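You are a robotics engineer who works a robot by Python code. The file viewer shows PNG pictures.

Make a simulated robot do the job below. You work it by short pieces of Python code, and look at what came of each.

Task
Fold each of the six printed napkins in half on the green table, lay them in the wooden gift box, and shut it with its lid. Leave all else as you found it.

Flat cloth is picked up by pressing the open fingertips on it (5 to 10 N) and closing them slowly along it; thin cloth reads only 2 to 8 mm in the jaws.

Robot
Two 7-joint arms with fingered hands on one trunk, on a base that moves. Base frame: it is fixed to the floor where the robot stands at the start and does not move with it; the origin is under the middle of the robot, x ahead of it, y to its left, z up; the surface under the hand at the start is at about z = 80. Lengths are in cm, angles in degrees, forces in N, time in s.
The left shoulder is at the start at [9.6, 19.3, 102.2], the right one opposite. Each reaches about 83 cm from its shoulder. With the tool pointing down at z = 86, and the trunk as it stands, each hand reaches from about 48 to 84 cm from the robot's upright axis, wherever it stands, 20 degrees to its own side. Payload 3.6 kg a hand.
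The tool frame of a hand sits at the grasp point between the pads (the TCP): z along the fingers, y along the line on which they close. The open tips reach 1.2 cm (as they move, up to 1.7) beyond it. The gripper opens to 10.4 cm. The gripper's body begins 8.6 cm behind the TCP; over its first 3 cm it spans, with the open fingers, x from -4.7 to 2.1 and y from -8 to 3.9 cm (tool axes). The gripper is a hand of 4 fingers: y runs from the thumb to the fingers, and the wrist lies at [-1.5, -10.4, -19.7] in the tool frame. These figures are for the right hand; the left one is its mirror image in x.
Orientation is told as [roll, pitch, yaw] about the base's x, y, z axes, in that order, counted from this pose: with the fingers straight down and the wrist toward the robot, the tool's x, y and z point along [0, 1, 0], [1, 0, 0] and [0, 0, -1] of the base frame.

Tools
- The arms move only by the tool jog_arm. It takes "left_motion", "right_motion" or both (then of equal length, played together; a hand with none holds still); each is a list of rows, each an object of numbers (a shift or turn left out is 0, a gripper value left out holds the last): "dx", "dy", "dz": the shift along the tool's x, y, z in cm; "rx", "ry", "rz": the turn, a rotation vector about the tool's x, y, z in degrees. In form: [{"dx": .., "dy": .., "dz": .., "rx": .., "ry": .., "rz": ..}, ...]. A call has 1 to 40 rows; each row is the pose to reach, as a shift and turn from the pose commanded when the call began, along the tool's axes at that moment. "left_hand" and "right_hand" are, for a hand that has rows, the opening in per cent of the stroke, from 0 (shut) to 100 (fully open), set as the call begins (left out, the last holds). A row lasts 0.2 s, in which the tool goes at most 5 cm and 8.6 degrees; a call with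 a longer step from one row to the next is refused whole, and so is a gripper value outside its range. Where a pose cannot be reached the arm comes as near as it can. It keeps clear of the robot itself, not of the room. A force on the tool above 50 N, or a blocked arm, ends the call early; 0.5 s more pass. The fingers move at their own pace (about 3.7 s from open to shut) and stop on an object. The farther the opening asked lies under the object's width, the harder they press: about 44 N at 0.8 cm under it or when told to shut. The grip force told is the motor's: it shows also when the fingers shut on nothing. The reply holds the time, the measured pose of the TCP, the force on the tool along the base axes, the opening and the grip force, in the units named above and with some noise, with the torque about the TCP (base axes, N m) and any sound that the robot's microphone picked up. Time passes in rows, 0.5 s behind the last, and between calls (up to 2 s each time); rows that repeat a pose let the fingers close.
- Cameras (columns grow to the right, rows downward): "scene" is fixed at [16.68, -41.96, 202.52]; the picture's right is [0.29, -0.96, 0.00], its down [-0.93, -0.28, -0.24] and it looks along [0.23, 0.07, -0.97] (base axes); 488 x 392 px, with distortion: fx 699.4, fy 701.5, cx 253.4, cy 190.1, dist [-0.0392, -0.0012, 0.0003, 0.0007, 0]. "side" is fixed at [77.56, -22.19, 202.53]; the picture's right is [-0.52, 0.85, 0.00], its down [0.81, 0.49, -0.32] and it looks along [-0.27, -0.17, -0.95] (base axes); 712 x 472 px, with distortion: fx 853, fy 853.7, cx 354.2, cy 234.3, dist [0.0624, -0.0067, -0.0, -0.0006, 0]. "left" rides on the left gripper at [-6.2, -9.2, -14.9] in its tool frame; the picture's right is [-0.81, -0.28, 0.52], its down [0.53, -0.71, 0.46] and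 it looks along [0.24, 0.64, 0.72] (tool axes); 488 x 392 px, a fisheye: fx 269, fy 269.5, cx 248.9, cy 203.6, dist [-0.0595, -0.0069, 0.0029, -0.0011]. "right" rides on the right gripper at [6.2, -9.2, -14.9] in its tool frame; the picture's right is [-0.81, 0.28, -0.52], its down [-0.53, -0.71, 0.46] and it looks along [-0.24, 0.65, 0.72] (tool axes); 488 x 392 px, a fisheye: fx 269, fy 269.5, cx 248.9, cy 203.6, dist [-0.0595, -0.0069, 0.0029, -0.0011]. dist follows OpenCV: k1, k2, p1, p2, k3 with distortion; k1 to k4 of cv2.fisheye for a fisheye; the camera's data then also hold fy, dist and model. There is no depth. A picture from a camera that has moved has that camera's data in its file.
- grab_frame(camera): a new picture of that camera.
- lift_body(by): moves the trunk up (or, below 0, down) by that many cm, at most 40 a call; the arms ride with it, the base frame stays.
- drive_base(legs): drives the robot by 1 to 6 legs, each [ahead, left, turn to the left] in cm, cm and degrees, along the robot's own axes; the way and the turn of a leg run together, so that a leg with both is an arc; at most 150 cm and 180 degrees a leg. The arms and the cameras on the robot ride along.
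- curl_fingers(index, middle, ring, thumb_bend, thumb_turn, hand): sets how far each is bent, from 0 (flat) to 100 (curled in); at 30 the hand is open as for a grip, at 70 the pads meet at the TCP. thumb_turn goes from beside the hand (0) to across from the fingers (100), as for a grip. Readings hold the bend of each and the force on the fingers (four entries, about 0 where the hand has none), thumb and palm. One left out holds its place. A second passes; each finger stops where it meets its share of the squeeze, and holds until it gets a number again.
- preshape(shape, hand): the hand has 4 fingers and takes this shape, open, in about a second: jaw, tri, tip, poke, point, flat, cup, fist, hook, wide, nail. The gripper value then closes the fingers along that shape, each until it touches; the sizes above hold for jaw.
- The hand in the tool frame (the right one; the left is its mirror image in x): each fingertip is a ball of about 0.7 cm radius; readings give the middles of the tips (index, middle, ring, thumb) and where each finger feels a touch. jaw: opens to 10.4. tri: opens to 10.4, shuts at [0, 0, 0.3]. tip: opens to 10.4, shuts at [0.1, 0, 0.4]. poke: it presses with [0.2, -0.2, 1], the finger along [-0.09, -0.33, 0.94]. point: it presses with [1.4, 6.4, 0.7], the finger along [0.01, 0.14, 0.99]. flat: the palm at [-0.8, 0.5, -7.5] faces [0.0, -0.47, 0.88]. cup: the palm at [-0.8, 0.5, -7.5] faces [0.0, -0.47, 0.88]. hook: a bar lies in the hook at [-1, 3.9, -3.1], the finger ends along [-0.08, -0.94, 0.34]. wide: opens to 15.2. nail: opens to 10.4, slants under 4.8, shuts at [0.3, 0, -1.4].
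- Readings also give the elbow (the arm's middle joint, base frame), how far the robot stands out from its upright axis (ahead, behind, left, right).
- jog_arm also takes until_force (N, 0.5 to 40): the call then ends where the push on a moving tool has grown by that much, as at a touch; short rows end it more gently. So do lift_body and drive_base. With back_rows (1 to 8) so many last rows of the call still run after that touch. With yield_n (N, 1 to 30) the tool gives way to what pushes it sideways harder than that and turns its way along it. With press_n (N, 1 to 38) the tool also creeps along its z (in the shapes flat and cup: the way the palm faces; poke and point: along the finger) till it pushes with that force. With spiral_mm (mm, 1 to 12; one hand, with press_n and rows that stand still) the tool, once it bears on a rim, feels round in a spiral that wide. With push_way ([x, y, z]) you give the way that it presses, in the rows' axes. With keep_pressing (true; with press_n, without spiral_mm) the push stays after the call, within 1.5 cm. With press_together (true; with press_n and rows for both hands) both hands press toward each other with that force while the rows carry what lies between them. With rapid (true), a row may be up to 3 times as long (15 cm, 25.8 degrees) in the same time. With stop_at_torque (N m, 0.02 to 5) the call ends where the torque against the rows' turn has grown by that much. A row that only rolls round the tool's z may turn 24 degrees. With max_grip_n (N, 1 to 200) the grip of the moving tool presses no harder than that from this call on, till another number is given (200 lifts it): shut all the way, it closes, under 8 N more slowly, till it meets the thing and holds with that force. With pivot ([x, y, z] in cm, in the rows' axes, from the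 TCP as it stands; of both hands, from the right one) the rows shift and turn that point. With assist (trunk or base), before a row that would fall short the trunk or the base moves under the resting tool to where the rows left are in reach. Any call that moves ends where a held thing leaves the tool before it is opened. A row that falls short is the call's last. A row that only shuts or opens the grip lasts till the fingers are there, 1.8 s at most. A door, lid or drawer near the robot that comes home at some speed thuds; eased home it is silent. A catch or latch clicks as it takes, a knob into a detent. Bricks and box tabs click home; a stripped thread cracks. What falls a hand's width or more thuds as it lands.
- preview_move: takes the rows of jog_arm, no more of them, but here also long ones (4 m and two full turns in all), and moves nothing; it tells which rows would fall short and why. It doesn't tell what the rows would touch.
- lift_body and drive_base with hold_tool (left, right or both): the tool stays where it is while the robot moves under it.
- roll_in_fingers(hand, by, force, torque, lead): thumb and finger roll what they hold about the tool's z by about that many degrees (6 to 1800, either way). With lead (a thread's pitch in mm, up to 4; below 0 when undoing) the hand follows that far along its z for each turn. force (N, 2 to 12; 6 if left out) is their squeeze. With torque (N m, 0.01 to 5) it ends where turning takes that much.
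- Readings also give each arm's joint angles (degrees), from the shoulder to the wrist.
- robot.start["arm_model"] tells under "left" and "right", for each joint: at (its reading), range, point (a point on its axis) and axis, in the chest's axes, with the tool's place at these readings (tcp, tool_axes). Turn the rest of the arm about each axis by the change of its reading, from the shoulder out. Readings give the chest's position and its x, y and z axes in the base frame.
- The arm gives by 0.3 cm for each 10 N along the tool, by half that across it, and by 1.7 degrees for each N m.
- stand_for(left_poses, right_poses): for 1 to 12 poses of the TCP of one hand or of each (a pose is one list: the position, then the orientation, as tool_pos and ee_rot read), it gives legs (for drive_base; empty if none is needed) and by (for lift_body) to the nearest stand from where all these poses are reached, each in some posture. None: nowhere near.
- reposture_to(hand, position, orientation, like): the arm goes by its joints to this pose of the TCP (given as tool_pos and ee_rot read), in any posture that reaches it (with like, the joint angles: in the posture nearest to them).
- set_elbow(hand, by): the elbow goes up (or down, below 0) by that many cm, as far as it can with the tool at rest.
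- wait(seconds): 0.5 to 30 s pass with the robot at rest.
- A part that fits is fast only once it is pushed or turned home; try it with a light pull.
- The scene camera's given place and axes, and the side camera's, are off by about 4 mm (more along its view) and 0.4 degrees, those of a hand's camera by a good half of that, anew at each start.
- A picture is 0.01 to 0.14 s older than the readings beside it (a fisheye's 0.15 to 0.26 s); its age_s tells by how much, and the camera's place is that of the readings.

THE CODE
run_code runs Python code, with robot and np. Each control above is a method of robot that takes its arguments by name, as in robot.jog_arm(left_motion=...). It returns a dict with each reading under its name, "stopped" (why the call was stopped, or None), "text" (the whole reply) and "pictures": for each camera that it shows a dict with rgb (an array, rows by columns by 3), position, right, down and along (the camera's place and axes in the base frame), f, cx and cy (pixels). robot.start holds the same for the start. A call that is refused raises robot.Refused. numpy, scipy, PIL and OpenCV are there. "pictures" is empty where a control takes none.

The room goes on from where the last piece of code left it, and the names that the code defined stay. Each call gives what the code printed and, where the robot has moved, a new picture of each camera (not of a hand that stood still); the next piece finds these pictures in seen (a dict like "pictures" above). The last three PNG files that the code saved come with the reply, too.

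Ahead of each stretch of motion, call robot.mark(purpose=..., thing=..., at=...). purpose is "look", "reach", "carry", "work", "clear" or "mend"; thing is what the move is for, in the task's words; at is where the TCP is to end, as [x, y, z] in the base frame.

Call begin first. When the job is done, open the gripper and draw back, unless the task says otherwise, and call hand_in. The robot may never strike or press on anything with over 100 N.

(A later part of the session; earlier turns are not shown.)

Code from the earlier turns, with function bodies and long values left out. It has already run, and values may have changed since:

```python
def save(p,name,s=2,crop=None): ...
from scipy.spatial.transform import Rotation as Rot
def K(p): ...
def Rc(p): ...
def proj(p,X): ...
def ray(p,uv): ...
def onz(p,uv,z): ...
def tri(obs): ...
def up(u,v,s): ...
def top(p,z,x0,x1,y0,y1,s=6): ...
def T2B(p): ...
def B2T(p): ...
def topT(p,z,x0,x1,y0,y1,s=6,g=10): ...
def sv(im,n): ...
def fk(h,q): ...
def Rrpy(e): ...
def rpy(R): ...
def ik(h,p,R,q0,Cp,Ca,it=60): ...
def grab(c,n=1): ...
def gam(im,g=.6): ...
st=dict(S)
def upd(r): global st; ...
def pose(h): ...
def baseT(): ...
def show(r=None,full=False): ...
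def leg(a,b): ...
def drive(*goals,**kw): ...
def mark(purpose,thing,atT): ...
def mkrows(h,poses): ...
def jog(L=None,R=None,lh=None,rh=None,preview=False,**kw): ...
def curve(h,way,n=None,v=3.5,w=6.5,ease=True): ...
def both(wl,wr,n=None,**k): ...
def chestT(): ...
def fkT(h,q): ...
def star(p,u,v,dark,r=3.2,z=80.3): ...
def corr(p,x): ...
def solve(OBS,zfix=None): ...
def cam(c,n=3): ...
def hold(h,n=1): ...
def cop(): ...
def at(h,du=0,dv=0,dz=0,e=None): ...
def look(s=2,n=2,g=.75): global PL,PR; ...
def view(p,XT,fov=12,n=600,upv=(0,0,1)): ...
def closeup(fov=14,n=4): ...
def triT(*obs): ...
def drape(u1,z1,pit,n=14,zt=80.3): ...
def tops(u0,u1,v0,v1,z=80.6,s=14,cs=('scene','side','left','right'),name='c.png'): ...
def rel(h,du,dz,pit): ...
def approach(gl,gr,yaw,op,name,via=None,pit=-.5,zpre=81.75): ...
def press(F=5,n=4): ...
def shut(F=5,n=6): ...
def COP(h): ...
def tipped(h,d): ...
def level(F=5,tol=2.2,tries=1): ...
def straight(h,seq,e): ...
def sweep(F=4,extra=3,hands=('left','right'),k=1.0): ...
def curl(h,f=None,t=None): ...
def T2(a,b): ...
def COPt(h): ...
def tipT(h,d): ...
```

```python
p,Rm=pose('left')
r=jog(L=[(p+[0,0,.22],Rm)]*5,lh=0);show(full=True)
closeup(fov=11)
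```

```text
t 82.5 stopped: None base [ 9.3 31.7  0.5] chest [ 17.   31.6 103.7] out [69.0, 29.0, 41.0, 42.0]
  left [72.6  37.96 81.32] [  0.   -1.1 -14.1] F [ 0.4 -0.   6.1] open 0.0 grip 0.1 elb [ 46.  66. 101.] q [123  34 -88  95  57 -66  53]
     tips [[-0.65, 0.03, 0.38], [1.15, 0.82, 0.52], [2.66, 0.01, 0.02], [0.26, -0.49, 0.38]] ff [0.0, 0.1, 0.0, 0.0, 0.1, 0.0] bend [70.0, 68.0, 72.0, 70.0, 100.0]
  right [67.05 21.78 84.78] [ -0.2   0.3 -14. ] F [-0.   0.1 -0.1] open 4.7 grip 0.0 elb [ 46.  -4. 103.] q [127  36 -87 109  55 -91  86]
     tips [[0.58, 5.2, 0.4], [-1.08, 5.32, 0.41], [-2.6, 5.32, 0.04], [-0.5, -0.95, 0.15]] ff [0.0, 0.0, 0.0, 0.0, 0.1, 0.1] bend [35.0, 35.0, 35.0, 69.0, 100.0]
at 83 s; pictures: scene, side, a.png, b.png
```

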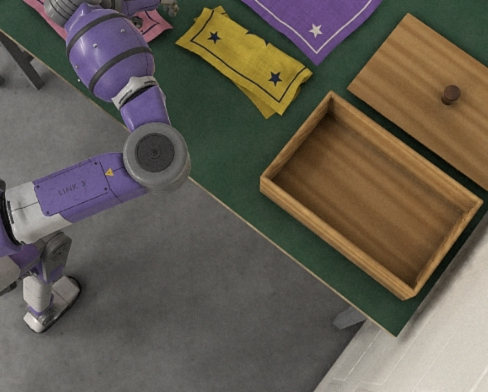

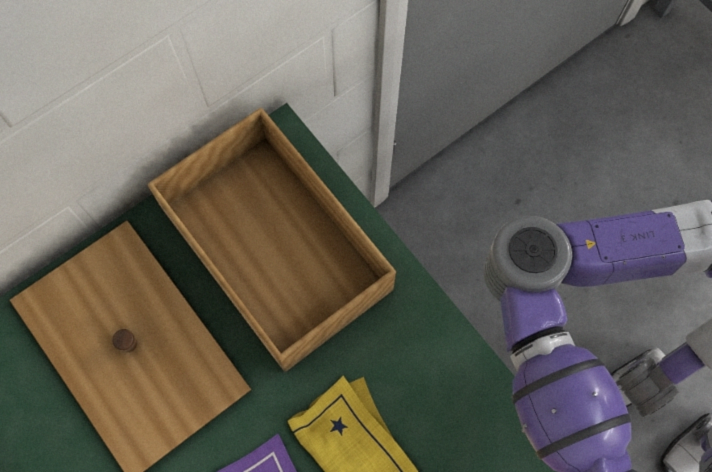

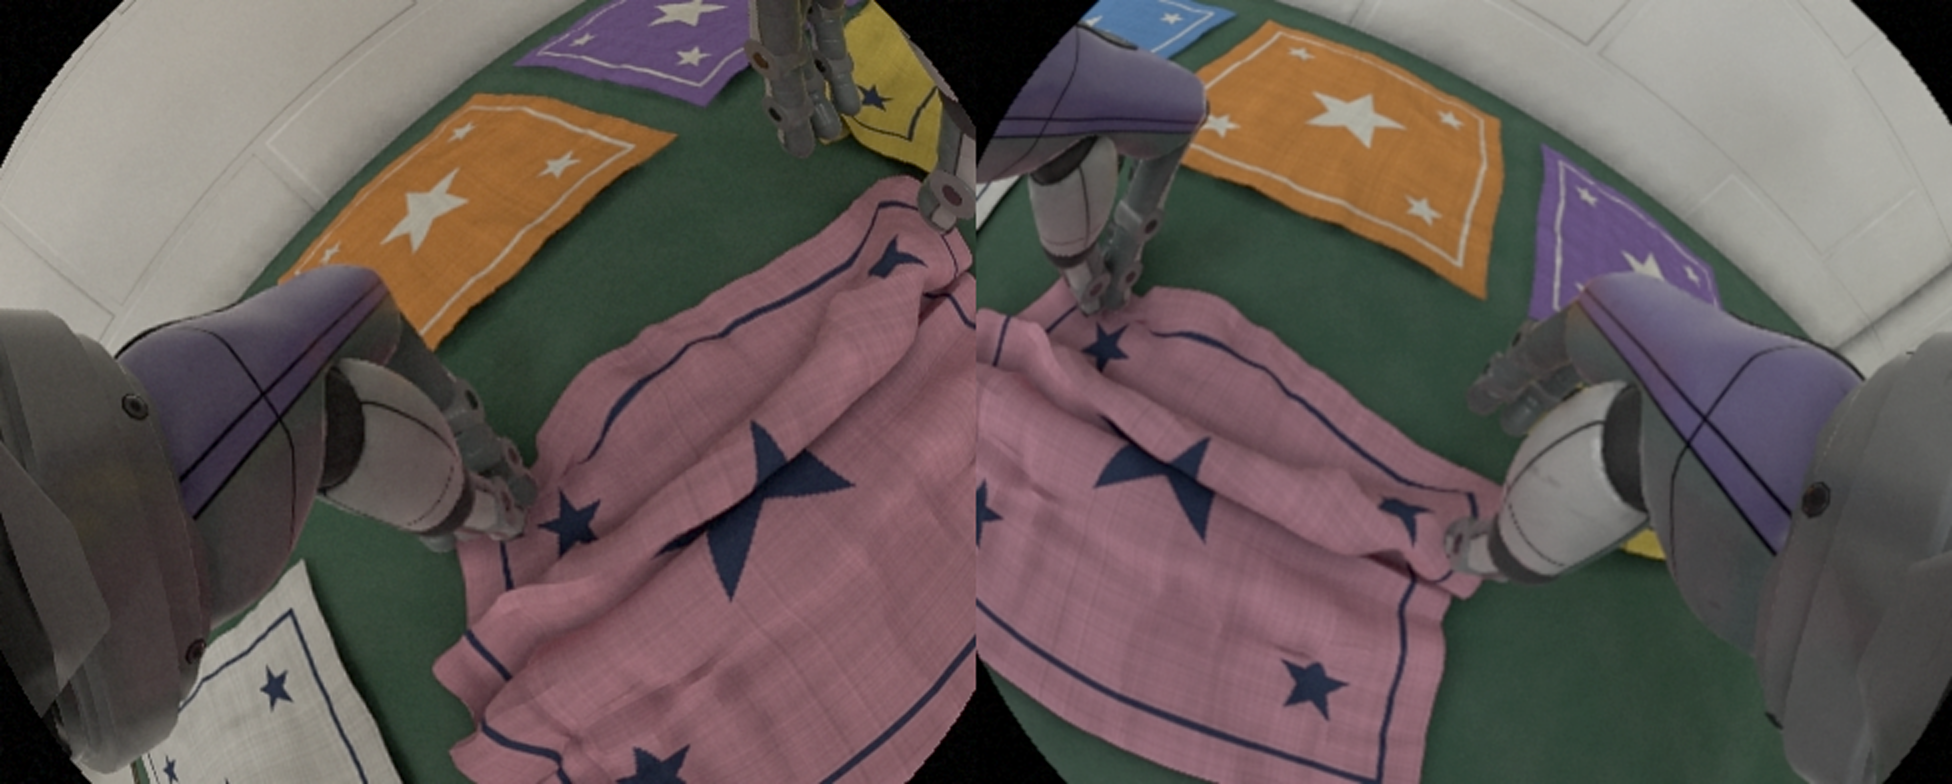

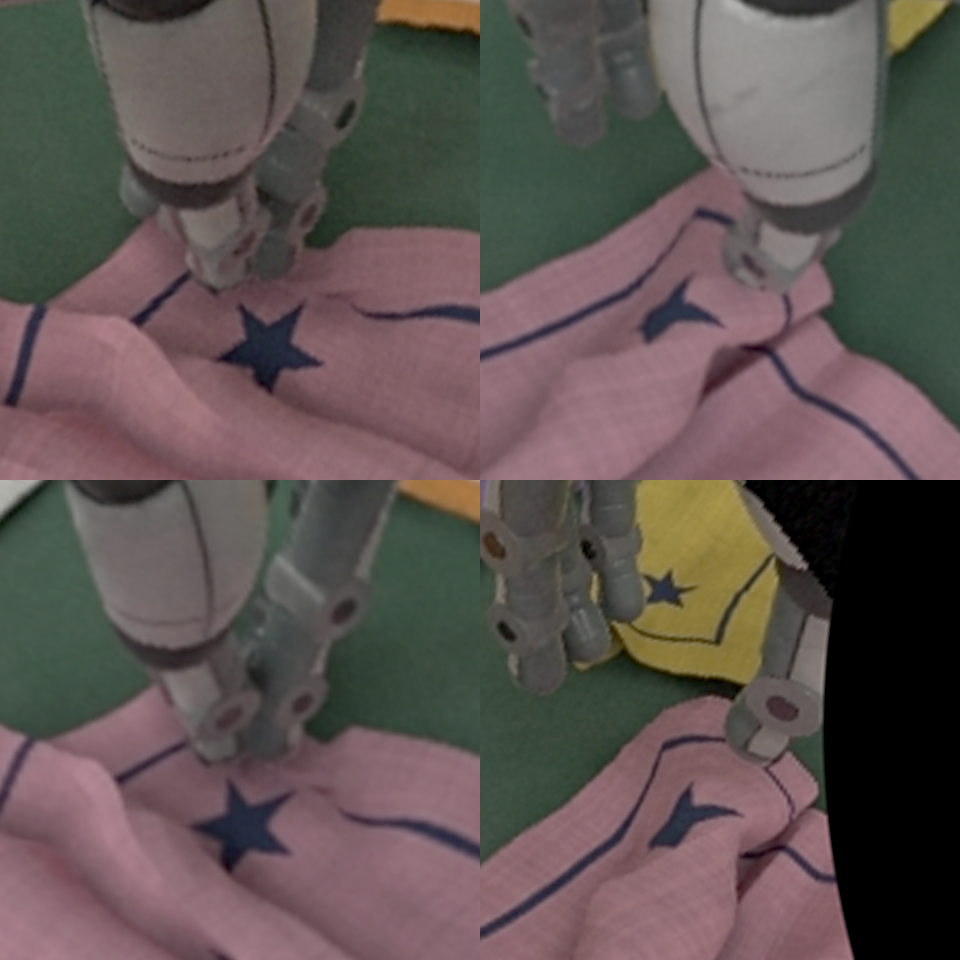

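```python
mark('work','pink napkin',[73.5,38.5,84])
p,Rm=pose('left')
r=jog(L=[(p+[0,0,z],Rm) for z in(.1,.2,.3,.4,.5,.7)]+[(p+[.3,.2,1.5],Rm),(p+[.8,.5,2.7],Rm)],lh=0);show(full=True)
closeup(fov=13)
```

```text
t 84.6 stopped: None base [ 9.3 31.7  0.5] chest [ 17.   31.6 103.7] out [69.0, 29.0, 41.0, 42.0]
  left [73.42 38.49 83.69] [  0.   -0.8 -14.1] F [-0.3  0.5 -0.4] open 0.0 grip 44.1 elb [ 46.  66. 102.] q [125  34 -86  93  60 -67  50]
     tips [[-0.62, -0.51, 0.1], [1.31, 0.61, 0.27], [2.66, 0.01, 0.02], [0.32, 0.74, -0.05]] ff [0.1, 0.0, 0.1, 0.1, 0.0, 0.0] bend [73.0, 70.0, 72.0, 70.0, 100.0]
  right [67.08 21.79 84.75] [ -0.2   0.3 -14. ] F [0.  0.2 0. ] open 4.7 grip 0.1 elb [ 46.  -4. 103.] q [127  36 -87 109  55 -91  86]
     tips [[0.58, 5.2, 0.4], [-1.08, 5.32, 0.41], [-2.6, 5.32, 0.04], [-0.5, -0.95, 0.15]] ff [0.1, 0.1, 0.1, 0.0, 0.0, 0.1] bend [35.0, 35.0, 35.0, 69.0, 100.0]
at 85 s; pictures: scene, left, side, a.png, b.png
```

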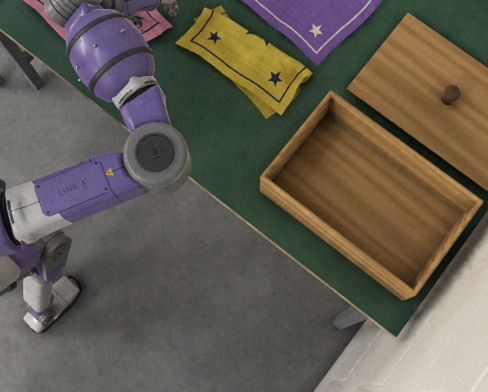

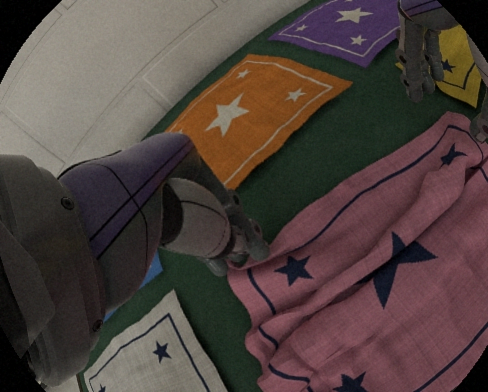

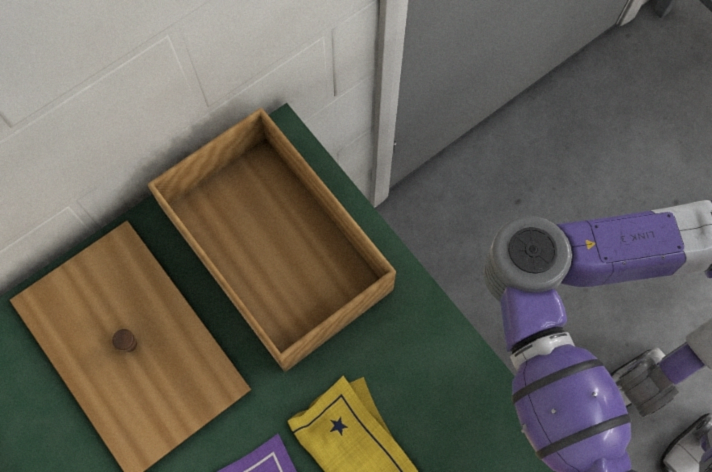

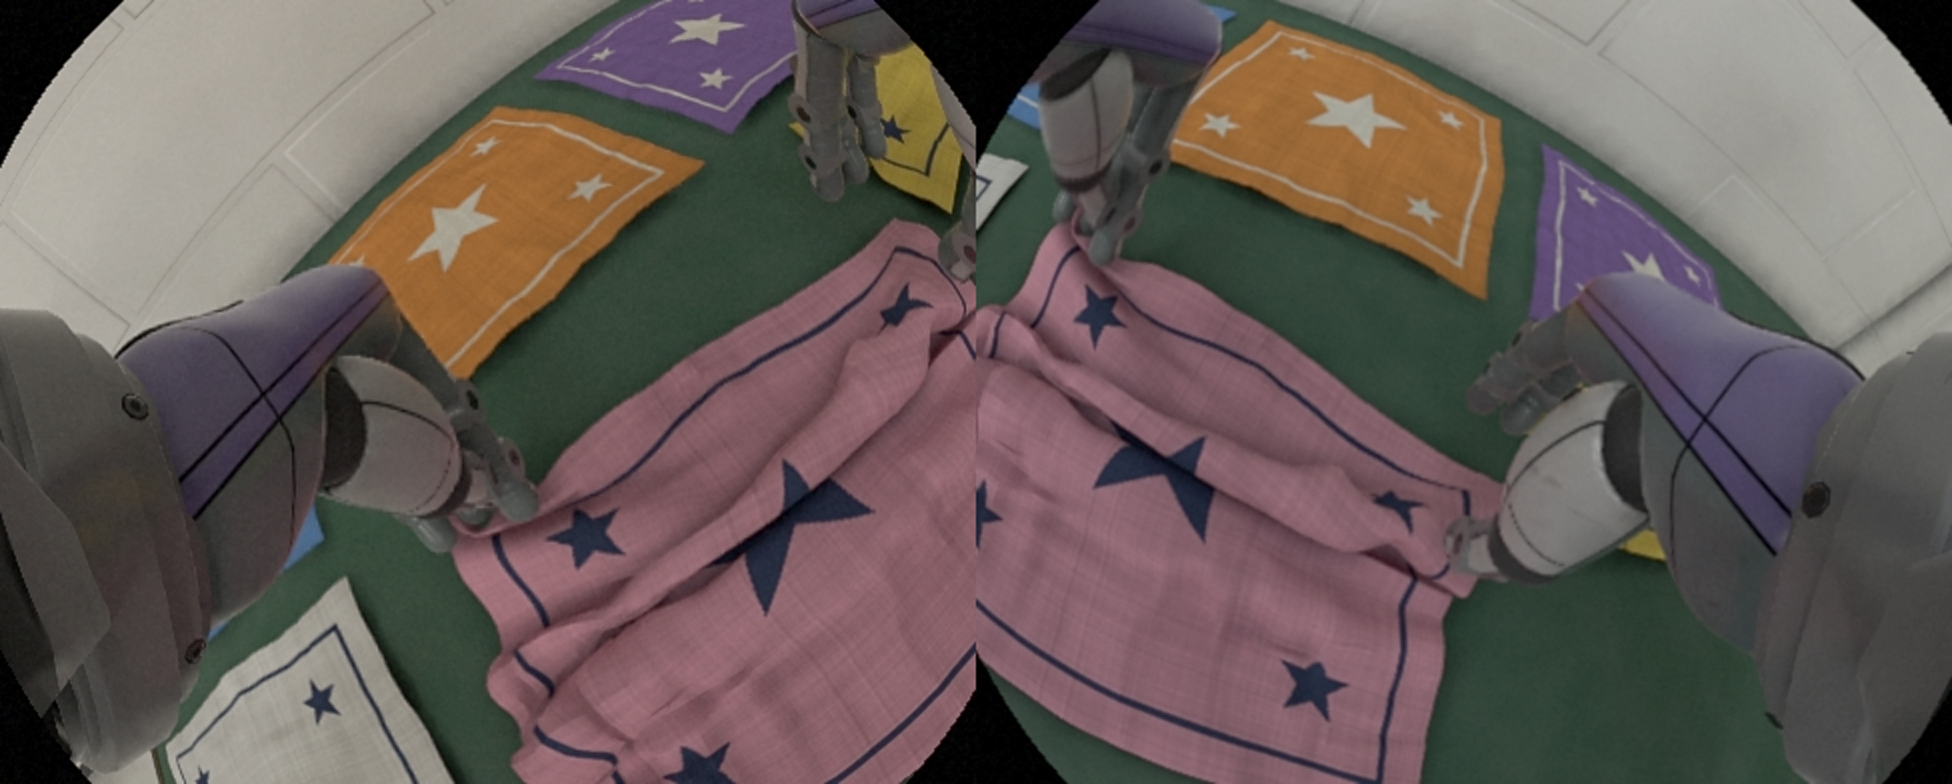

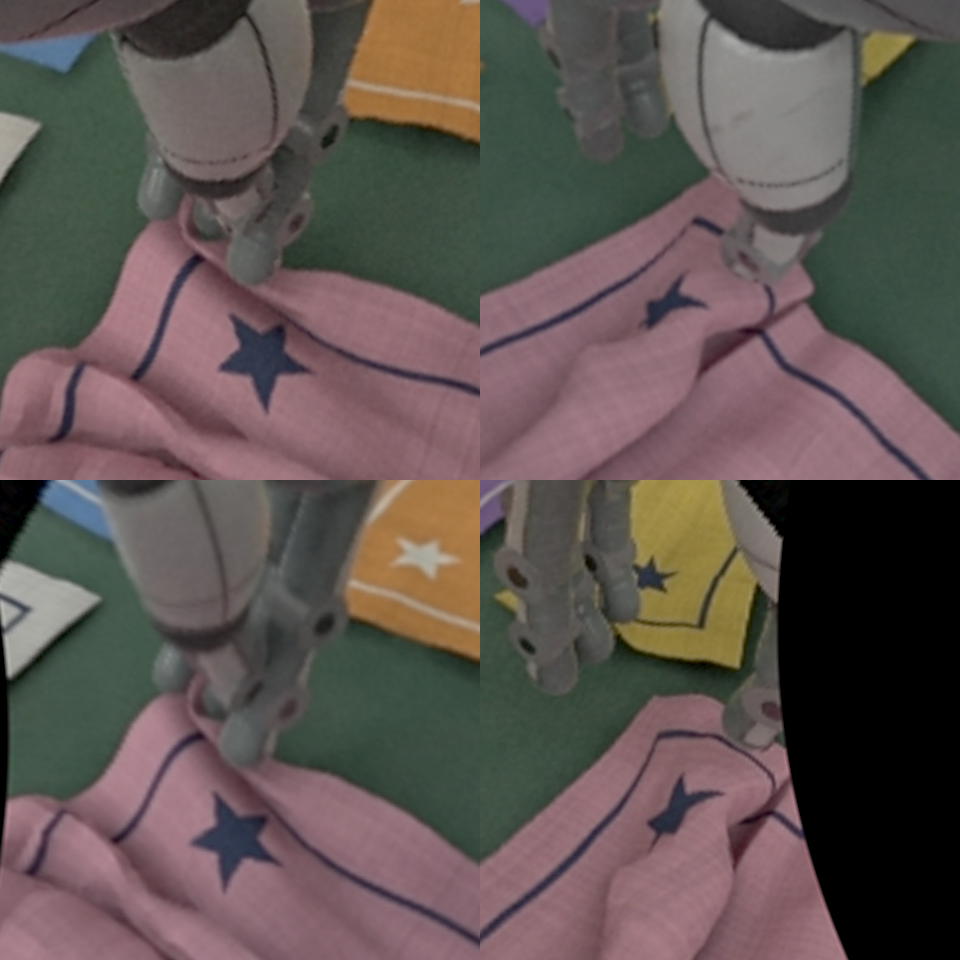

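```python
tops(52,84,13,47,z=80.3,s=17,cs=('scene','left','right'))
```

```text
at 87 s; pictures: c.png
```

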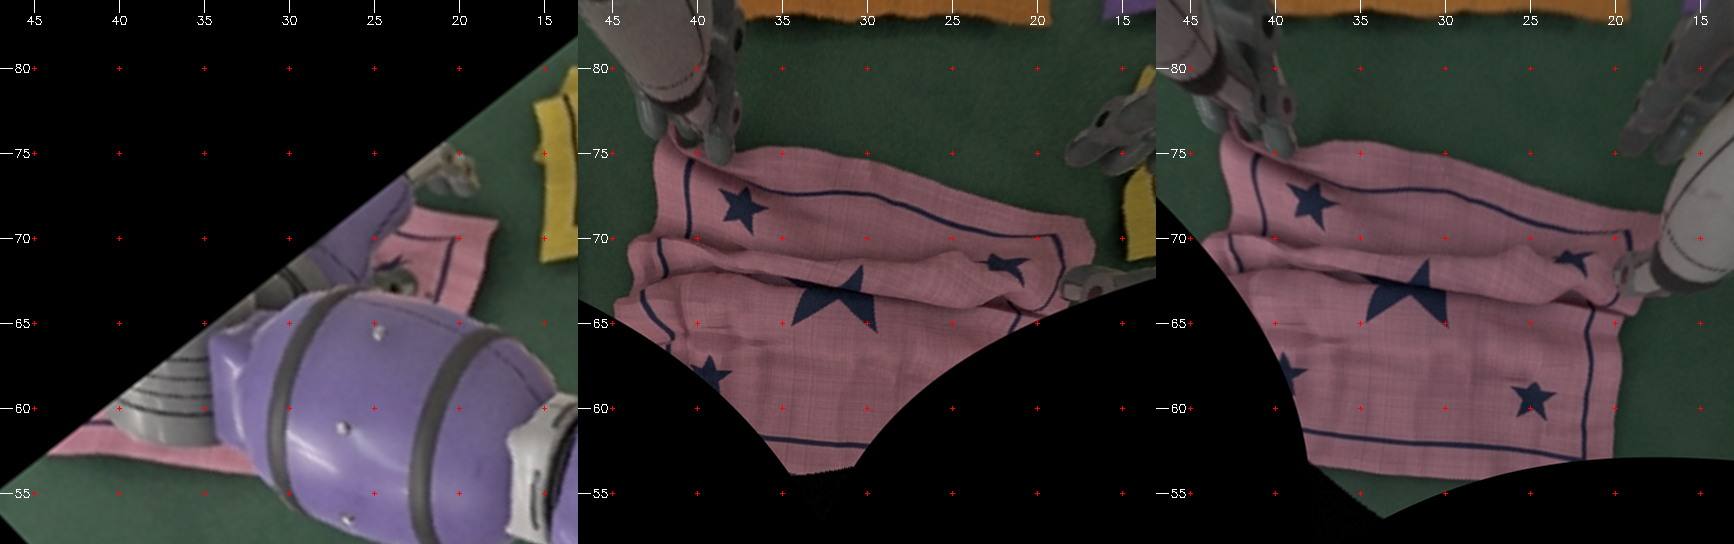

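```python
mark('mend','pink napkin',[67.7,21.9,81.9])
r=jog(R=curve('right',[[67.7,21.9,83.3,0,10,-5],[67.7,21.9,82.4,0,14,-3]],n=7),rh=45);show(full=True)
def lows(h):
    p,R=pose(h);return np.round([(p+R@np.array(t))[2]-.7 for t in st[h+'_fingertips']],2)
def dz(h,d): 
    p,R=pose(h);return (p+[0,0,d],R)
for i in range(8):
    r=jog(R=[dz('right',-.1)])
    F=st['right_contact_force'][2];print(pose('right')[0][2].round(2),F,lows('right'),st['right_finger forces'],COPt('right'))
    if F>2.8: break
```

```text
t 88.7 stopped: None base [ 9.3 31.7  0.5] chest [ 17.   31.6 103.6] out [69.0, 29.0, 41.0, 41.0]
  left [73.42 38.5  83.66] [  0.1  -0.9 -14.1] F [-0.2  0.3 -0.4] open 0.0 grip 44.2 elb [ 46.  66. 102.] q [125  34 -86  93  60 -67  50]
     tips [[-0.62, -0.51, 0.1], [1.31, 0.61, 0.27], [2.66, 0.01, 0.02], [0.32, 0.74, -0.05]] ff [0.0, 0.1, 0.0, 0.1, 0.1, 0.0] bend [73.0, 70.0, 72.0, 70.0, 100.0]
  right [67.76 21.99 82.4 ] [-0.  13.9 -2.9] F [-0.   0.3 -0.1] open 4.73 grip 0.0 elb [ 46.  -3. 102.] q [126  35 -86  96  69 -84  65]
     tips [[0.6, 3.0, 0.34], [-1.12, 2.97, 0.41], [-2.74, 3.08, 0.01], [0.02, -3.08, 0.26]] ff [0.0, 0.1, 0.0, 0.1, 0.0, 0.0] bend [52.0, 52.0, 52.0, 51.0, 100.0]
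82.27 0.0 [80.52 80.46 80.83 82.03] [0.0, 0.1, 0.0, 0.0, 0.0, 0.0] -0.6
82.16 -0.1 [80.41 80.35 80.72 81.92] [0.0, 0.0, 0.0, 0.0, 0.1, 0.1] 0.6
82.05 -0.1 [80.3  80.24 80.61 81.81] [0.0, 0.0, 0.0, 0.0, 0.0, 0.0] 0.6
81.97 0.7 [80.22 80.16 80.53 81.73] [0.1, 0.0, 0.0, 0.0, 0.0, 0.0] 1.1
81.94 1.7 [80.2  80.14 80.5  81.7 ] [0.0, 0.1, 0.0, 0.1, 0.1, 0.0] 2.0
81.91 3.5 [80.18 80.11 80.47 81.66] [0.1, 0.0, 0.1, 0.1, 0.0, 0.0] 3.9
at 92 s; pictures: scene, right, side
```

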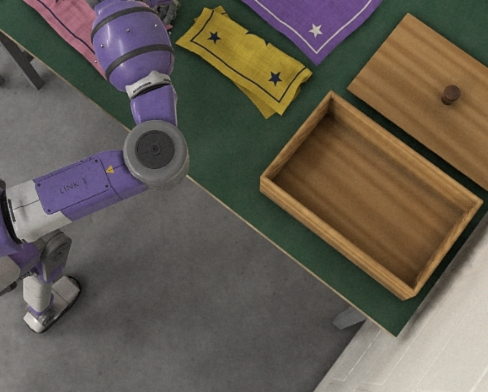

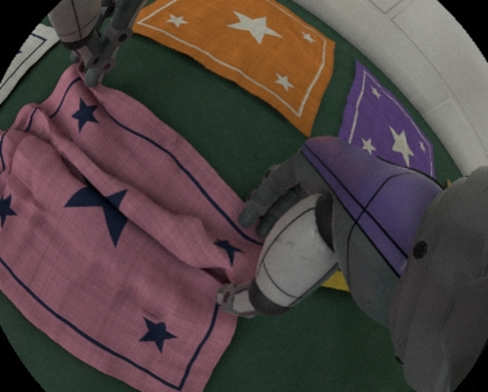

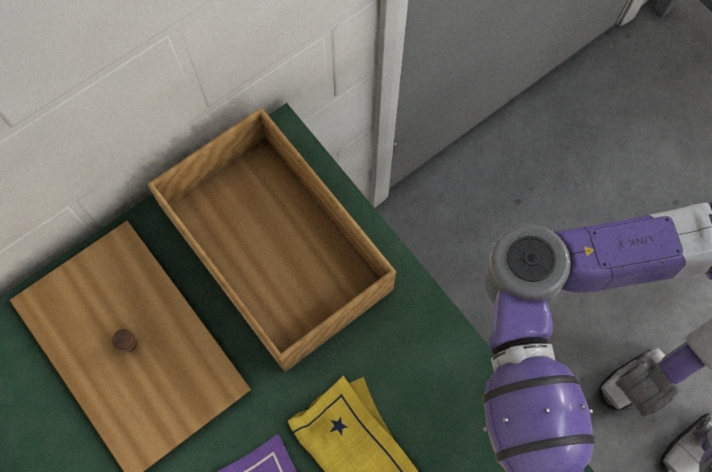

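```python
mark('mend','pink napkin',[78.5,31,82.5])
pl,Rl=pose('left');pr,Rr=pose('right');n=12
t=np.arange(1,n+1)/n;t=t-.4*np.sin(2*np.pi*t)/(2*np.pi)
L=[(pl+(np.array([80.5,40.8,83.0])-pl)*s,Rrpy([0,-.9,-14+10*s])) for s in t]
R=[(pr+np.array([9.0,-.2,.04])*np.array([s,s,1]),Rr) for s in t]
r=jog(L,R);show(full=True);print(r.get('right_mean force'))
look(n=3);tops(54,86,13,47,z=80.3,s=17,cs=('scene','left','right'))
```

```text
t 94.6 stopped: None base [ 9.3 31.7  0.5] chest [ 17.   31.6 103.6] out [76.0, 29.0, 37.0, 36.0]
  left [80.44 40.82 82.99] [-0.1 -1.1 -4. ] F [ 0.   0.2 -0.3] open 0.0 grip 2.6 elb [ 48.  62. 102.] q [125  26 -86  73  60 -65  48]
     tips [[-0.9, 0.08, 0.14], [1.33, 0.74, 0.56], [2.7, 0.39, 0.02], [0.21, 0.39, 0.1]] ff [0.1, 0.0, 0.1, 0.0, 0.0, 0.1] bend [72.0, 69.0, 71.0, 70.0, 100.0]
  right [76.69 21.79 81.95] [ 0.1 13.8 -2.9] F [-2.4  0.6  3.3] open 4.67 grip 0.0 elb [ 48.   3. 102.] q [125  24 -85  68  70 -78  48]
     tips [[0.47, 2.97, 0.42], [-1.12, 2.97, 0.41], [-2.74, 3.08, 0.01], [0.07, -3.2, 0.31]] ff [0.0, 0.1, 0.1, 0.0, 0.0, 0.1] bend [52.0, 52.0, 52.0, 51.0, 100.0]
None
at 95 s; pictures: scene, right, left, side, a.png, c.png
```

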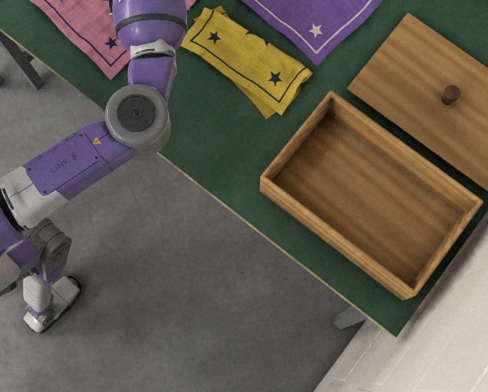

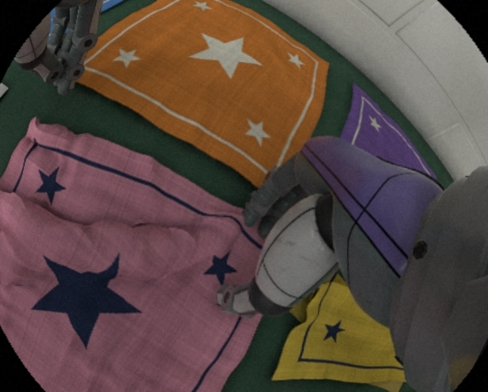

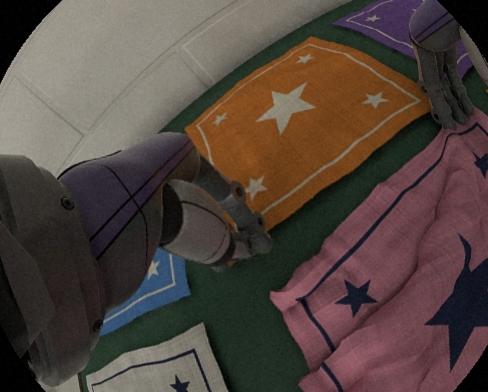

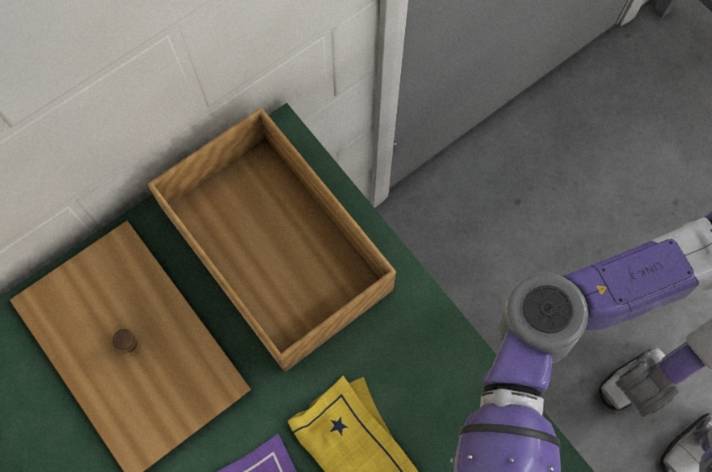

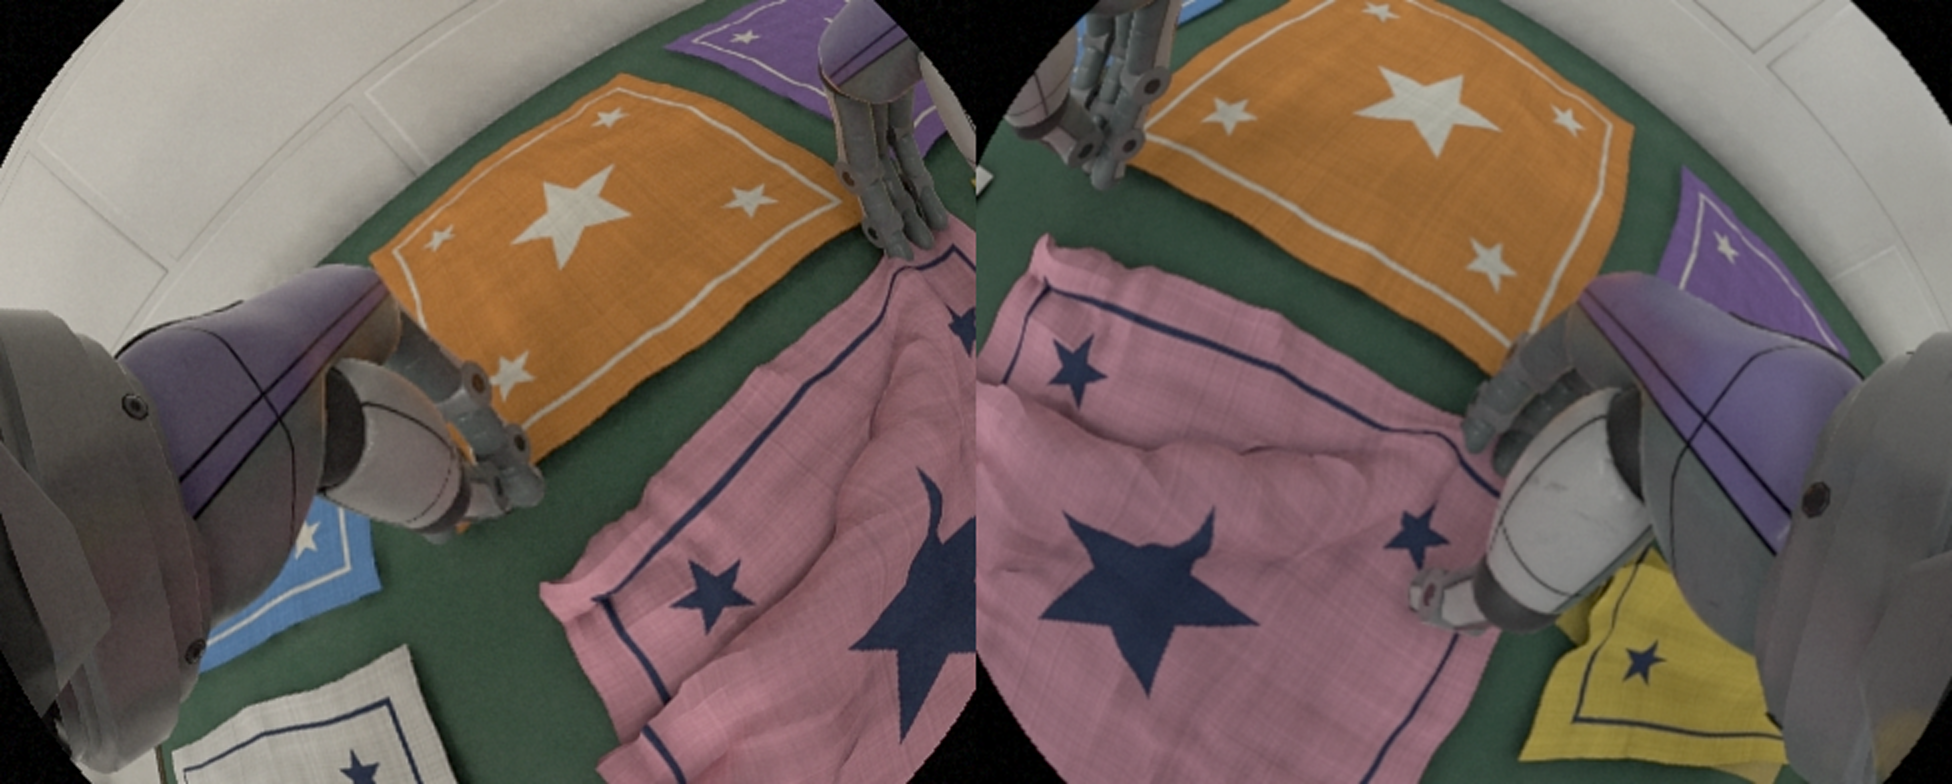

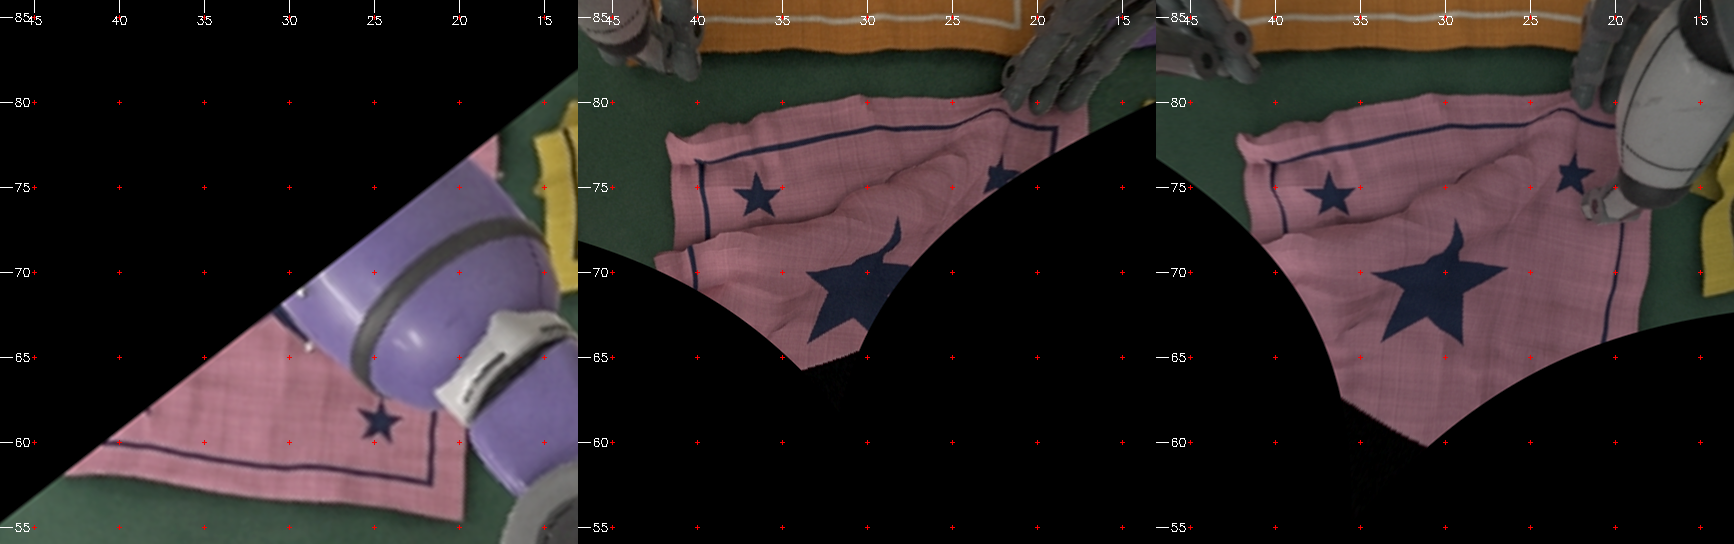

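```python
mark('mend','pink napkin',[77.4,38,81.9])
r=jog(L=curve('left',[[77,39,84.2,0,7,0],[73.8,37.7,83.2,0,13,3],[73.8,37.7,82.15,0,14,3]],n=10),lh=45,max_grip_n=10)
r=jog(L=hold('left',3),press_n=3);print(pose('left')[0],st['left_contact_force'],lows('left'))
pl,Rl=pose('left');n=6
r=jog(L=[(pl+np.array([4.2,.9,0])*s,Rl) for s in(.1,.3,.55,.78,.93,1)]);show()
mark('reach','pink napkin',[68.8,31,82.5])
L,R=both([[77.5,38.7,83.3,0,12,2],[70,39.5,83.6,0,0,-5],[69.8,39.6,83.0,0,-.4,-5]],[[76.3,21.8,83.3,0,12,-3],[68.4,21.9,83.6,0,0,-5],[68.2,21.9,83.0,0,-.4,-5]],n=9)
r=jog(L,R,lh=72,rh=72,max_grip_n=10);show(full=True)
look(n=3);tops(53,85,13,47,z=80.3,s=17,cs=('scene','left','right'))
```

```text
[73.79130758 37.69834777 81.95      ] [1.1, 0.2, 2.6] [80.1  80.08 80.45 81.71]
t 99.8 stopped: None base [ 9.3 31.7  0.5] chest [ 17.   31.6 103.7] out [76.0, 29.0, 32.0, 36.0]
  left [77.91 38.57 81.97] [-0.1 14.1  3.1] F [-2.1 -0.3  2.4] open 4.7 grip 0.1 elb [ 49.  57. 102.] q [125  16 -83  59  69 -78  46]
  right [76.71 21.77 81.98] [ 0.1 13.6 -2.9] F [-0.7  0.1  3.3] open 4.7 grip 0.0 elb [ 48.   3. 102.] q [125  24 -85  68  70 -78  48]
t 102.1 stopped: None base [ 9.3 31.7  0.5] chest [ 17.   31.6 103.7] out [68.0, 29.0, 42.0, 43.0]
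  left [69.89 39.64 82.88] [ 0.  -0.5 -4.8] F [-0.5  0.4 -0.2] open 7.6 grip 0.1 elb [ 45.  67. 101.] q [123  36 -85 103  54 -76  65]
     tips [[-0.63, 4.49, 0.33], [1.08, 4.4, 0.45], [2.66, 4.47, 0.05], [0.0, -4.61, 0.26]] ff [0.0, 0.1, 0.1, 0.1, 0.0, 0.1] bend [41.0, 41.0, 42.0, 41.0, 99.0]
  right [68.23 21.88 82.84] [-0.1 -0.3 -4.8] F [0.1 0.  0.2] open 7.31 grip 0.0 elb [ 45.  -5. 102.] q [125  39 -88 108  53 -82  77]
     tips [[0.65, 4.47, 0.4], [-1.07, 4.48, 0.36], [-2.73, 4.52, -0.04], [-0.07, -4.59, 0.26]] ff [0.0, 0.1, 0.0, 0.0, 0.0, 0.0] bend [41.0, 41.0, 41.0, 43.0, 99.0]
at 102 s; pictures: scene, right, left, side, a.png, c.png
```

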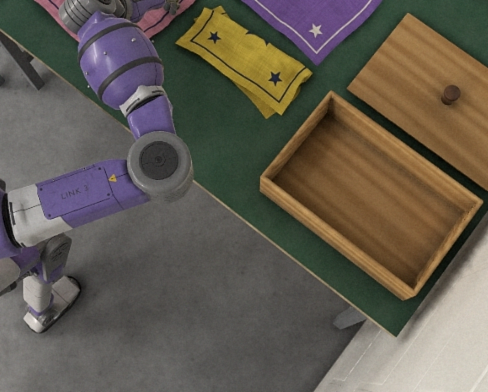

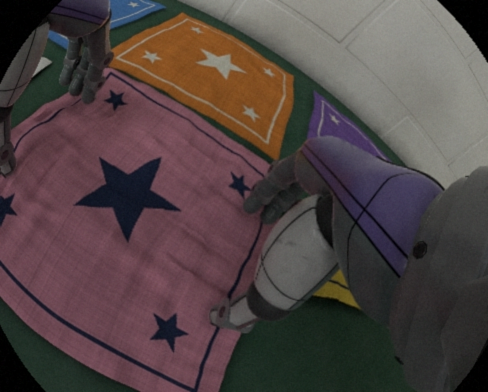

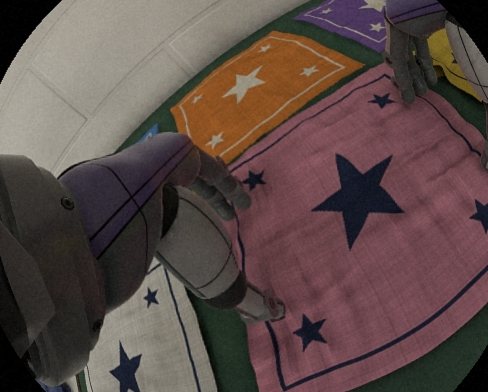

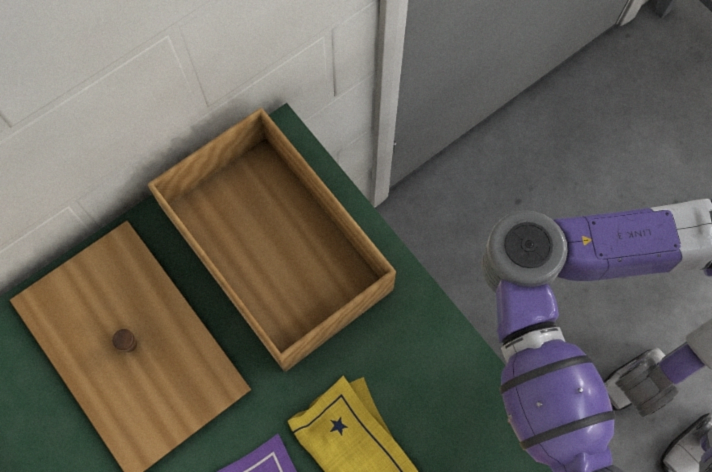

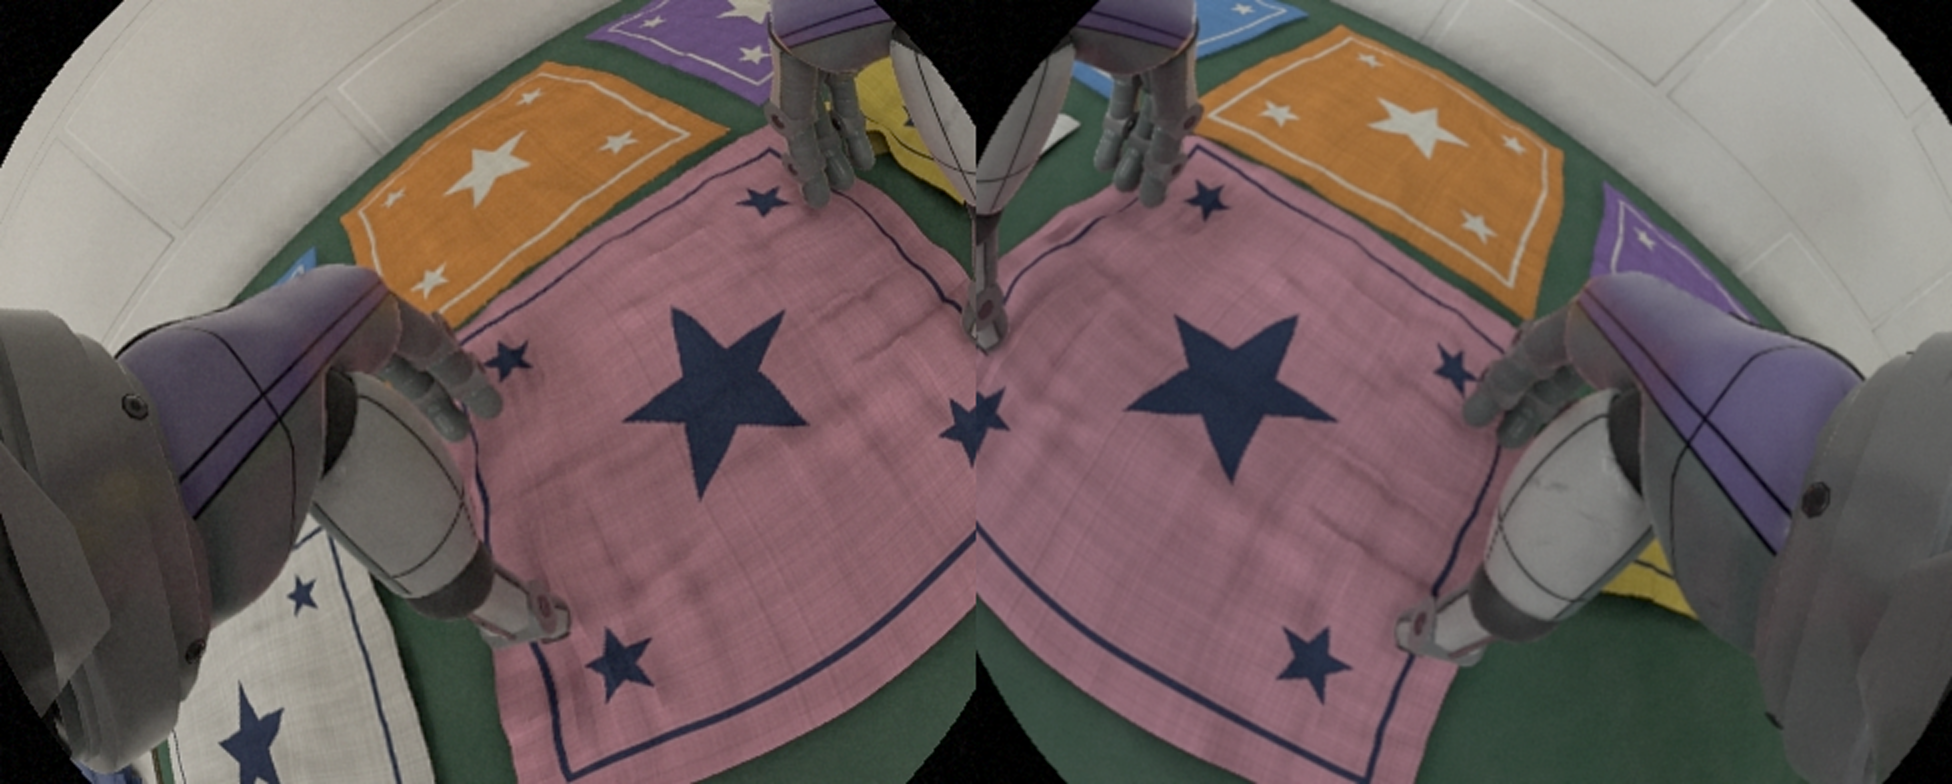

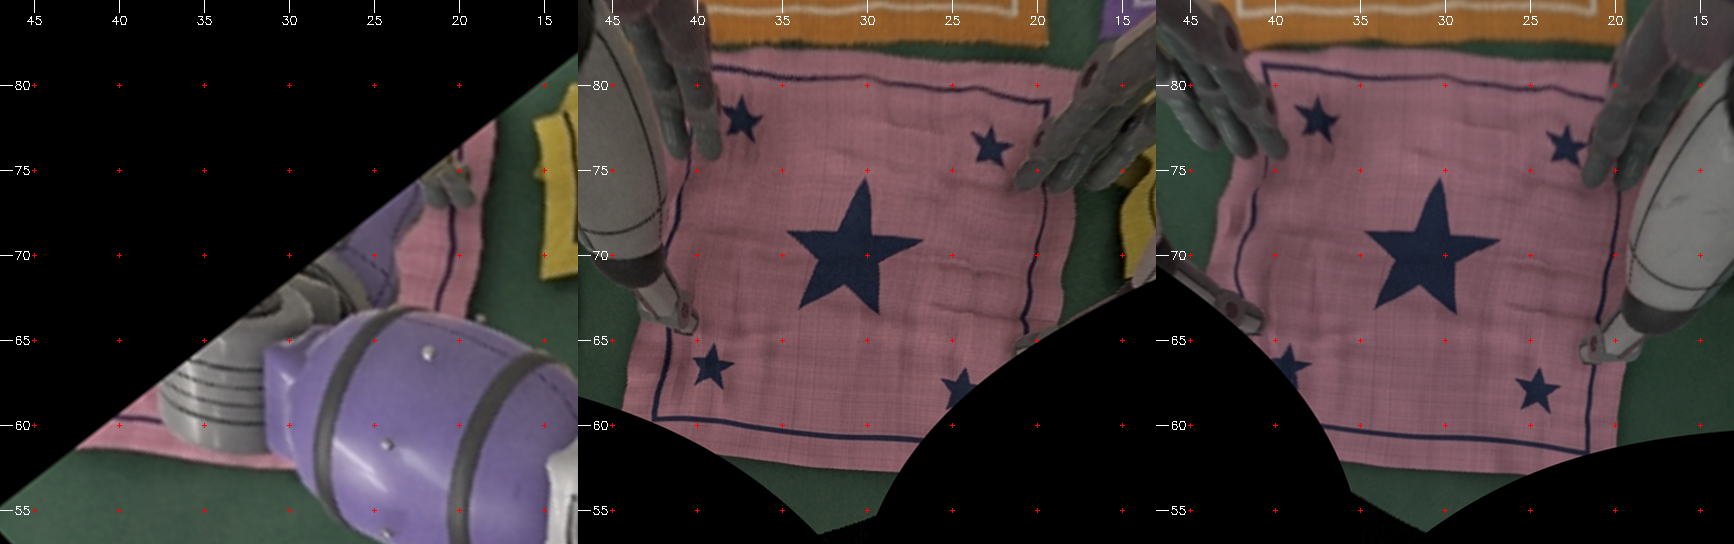

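```python
mark('reach','pink napkin',[69.6,31,81.3])
E=[0,-.5,-5.8]
L,R=both([[70.5,40.0,82.0,*E],[70.5,40.0,81.45,*E]],[[68.7,21.9,82.0,*E],[68.7,21.9,81.45,*E]],n=4)
r=jog(L,R)
def stat():
    for h in('left','right'):
        p,R=pose(h);print('  ',h,p.round(2),rpy(R).round(1),'F',B2T(st[h+'_contact_force']).round(1),'cop',COPt(h),'lows',lows(h),'ff',st[h+'_finger forces'])
stat()
r=press(3.2,3);stat()
```

```text
left [70.48 39.95 81.36] [ 0.  -0.4 -5.6] F [-0.4  0.1 -0.3] cop 2.9 lows [80.36 80.24 80.64 80.37] ff [0.1, 0.1, 0.0, 0.0, 0.1, 0.0]
   right [68.72 21.9  81.4 ] [-0.1 -0.3 -5.6] F [0.1 0.3 0.1] cop -1.3 lows [80.32 80.37 80.77 80.42] ff [0.0, 0.0, 0.0, 0.0, 0.1, 0.0]
   left [70.49 39.93 81.2 ] [ 0.  -0.6 -5.6] F [-0.2  0.6  2.8] cop 2.7 lows [80.22 80.1  80.5  80.19] ff [0.0, 0.0, 0.0, 0.0, 0.0, 0.1]
   right [68.68 21.9  81.17] [-0.1 -0.4 -5.9] F [0.1 0.6 2. ] cop 1.6 lows [80.1  80.14 80.55 80.18] ff [0.0, 0.0, 0.1, 0.0, 0.0, 0.0]
at 104 s; pictures: scene, right, left, side
```

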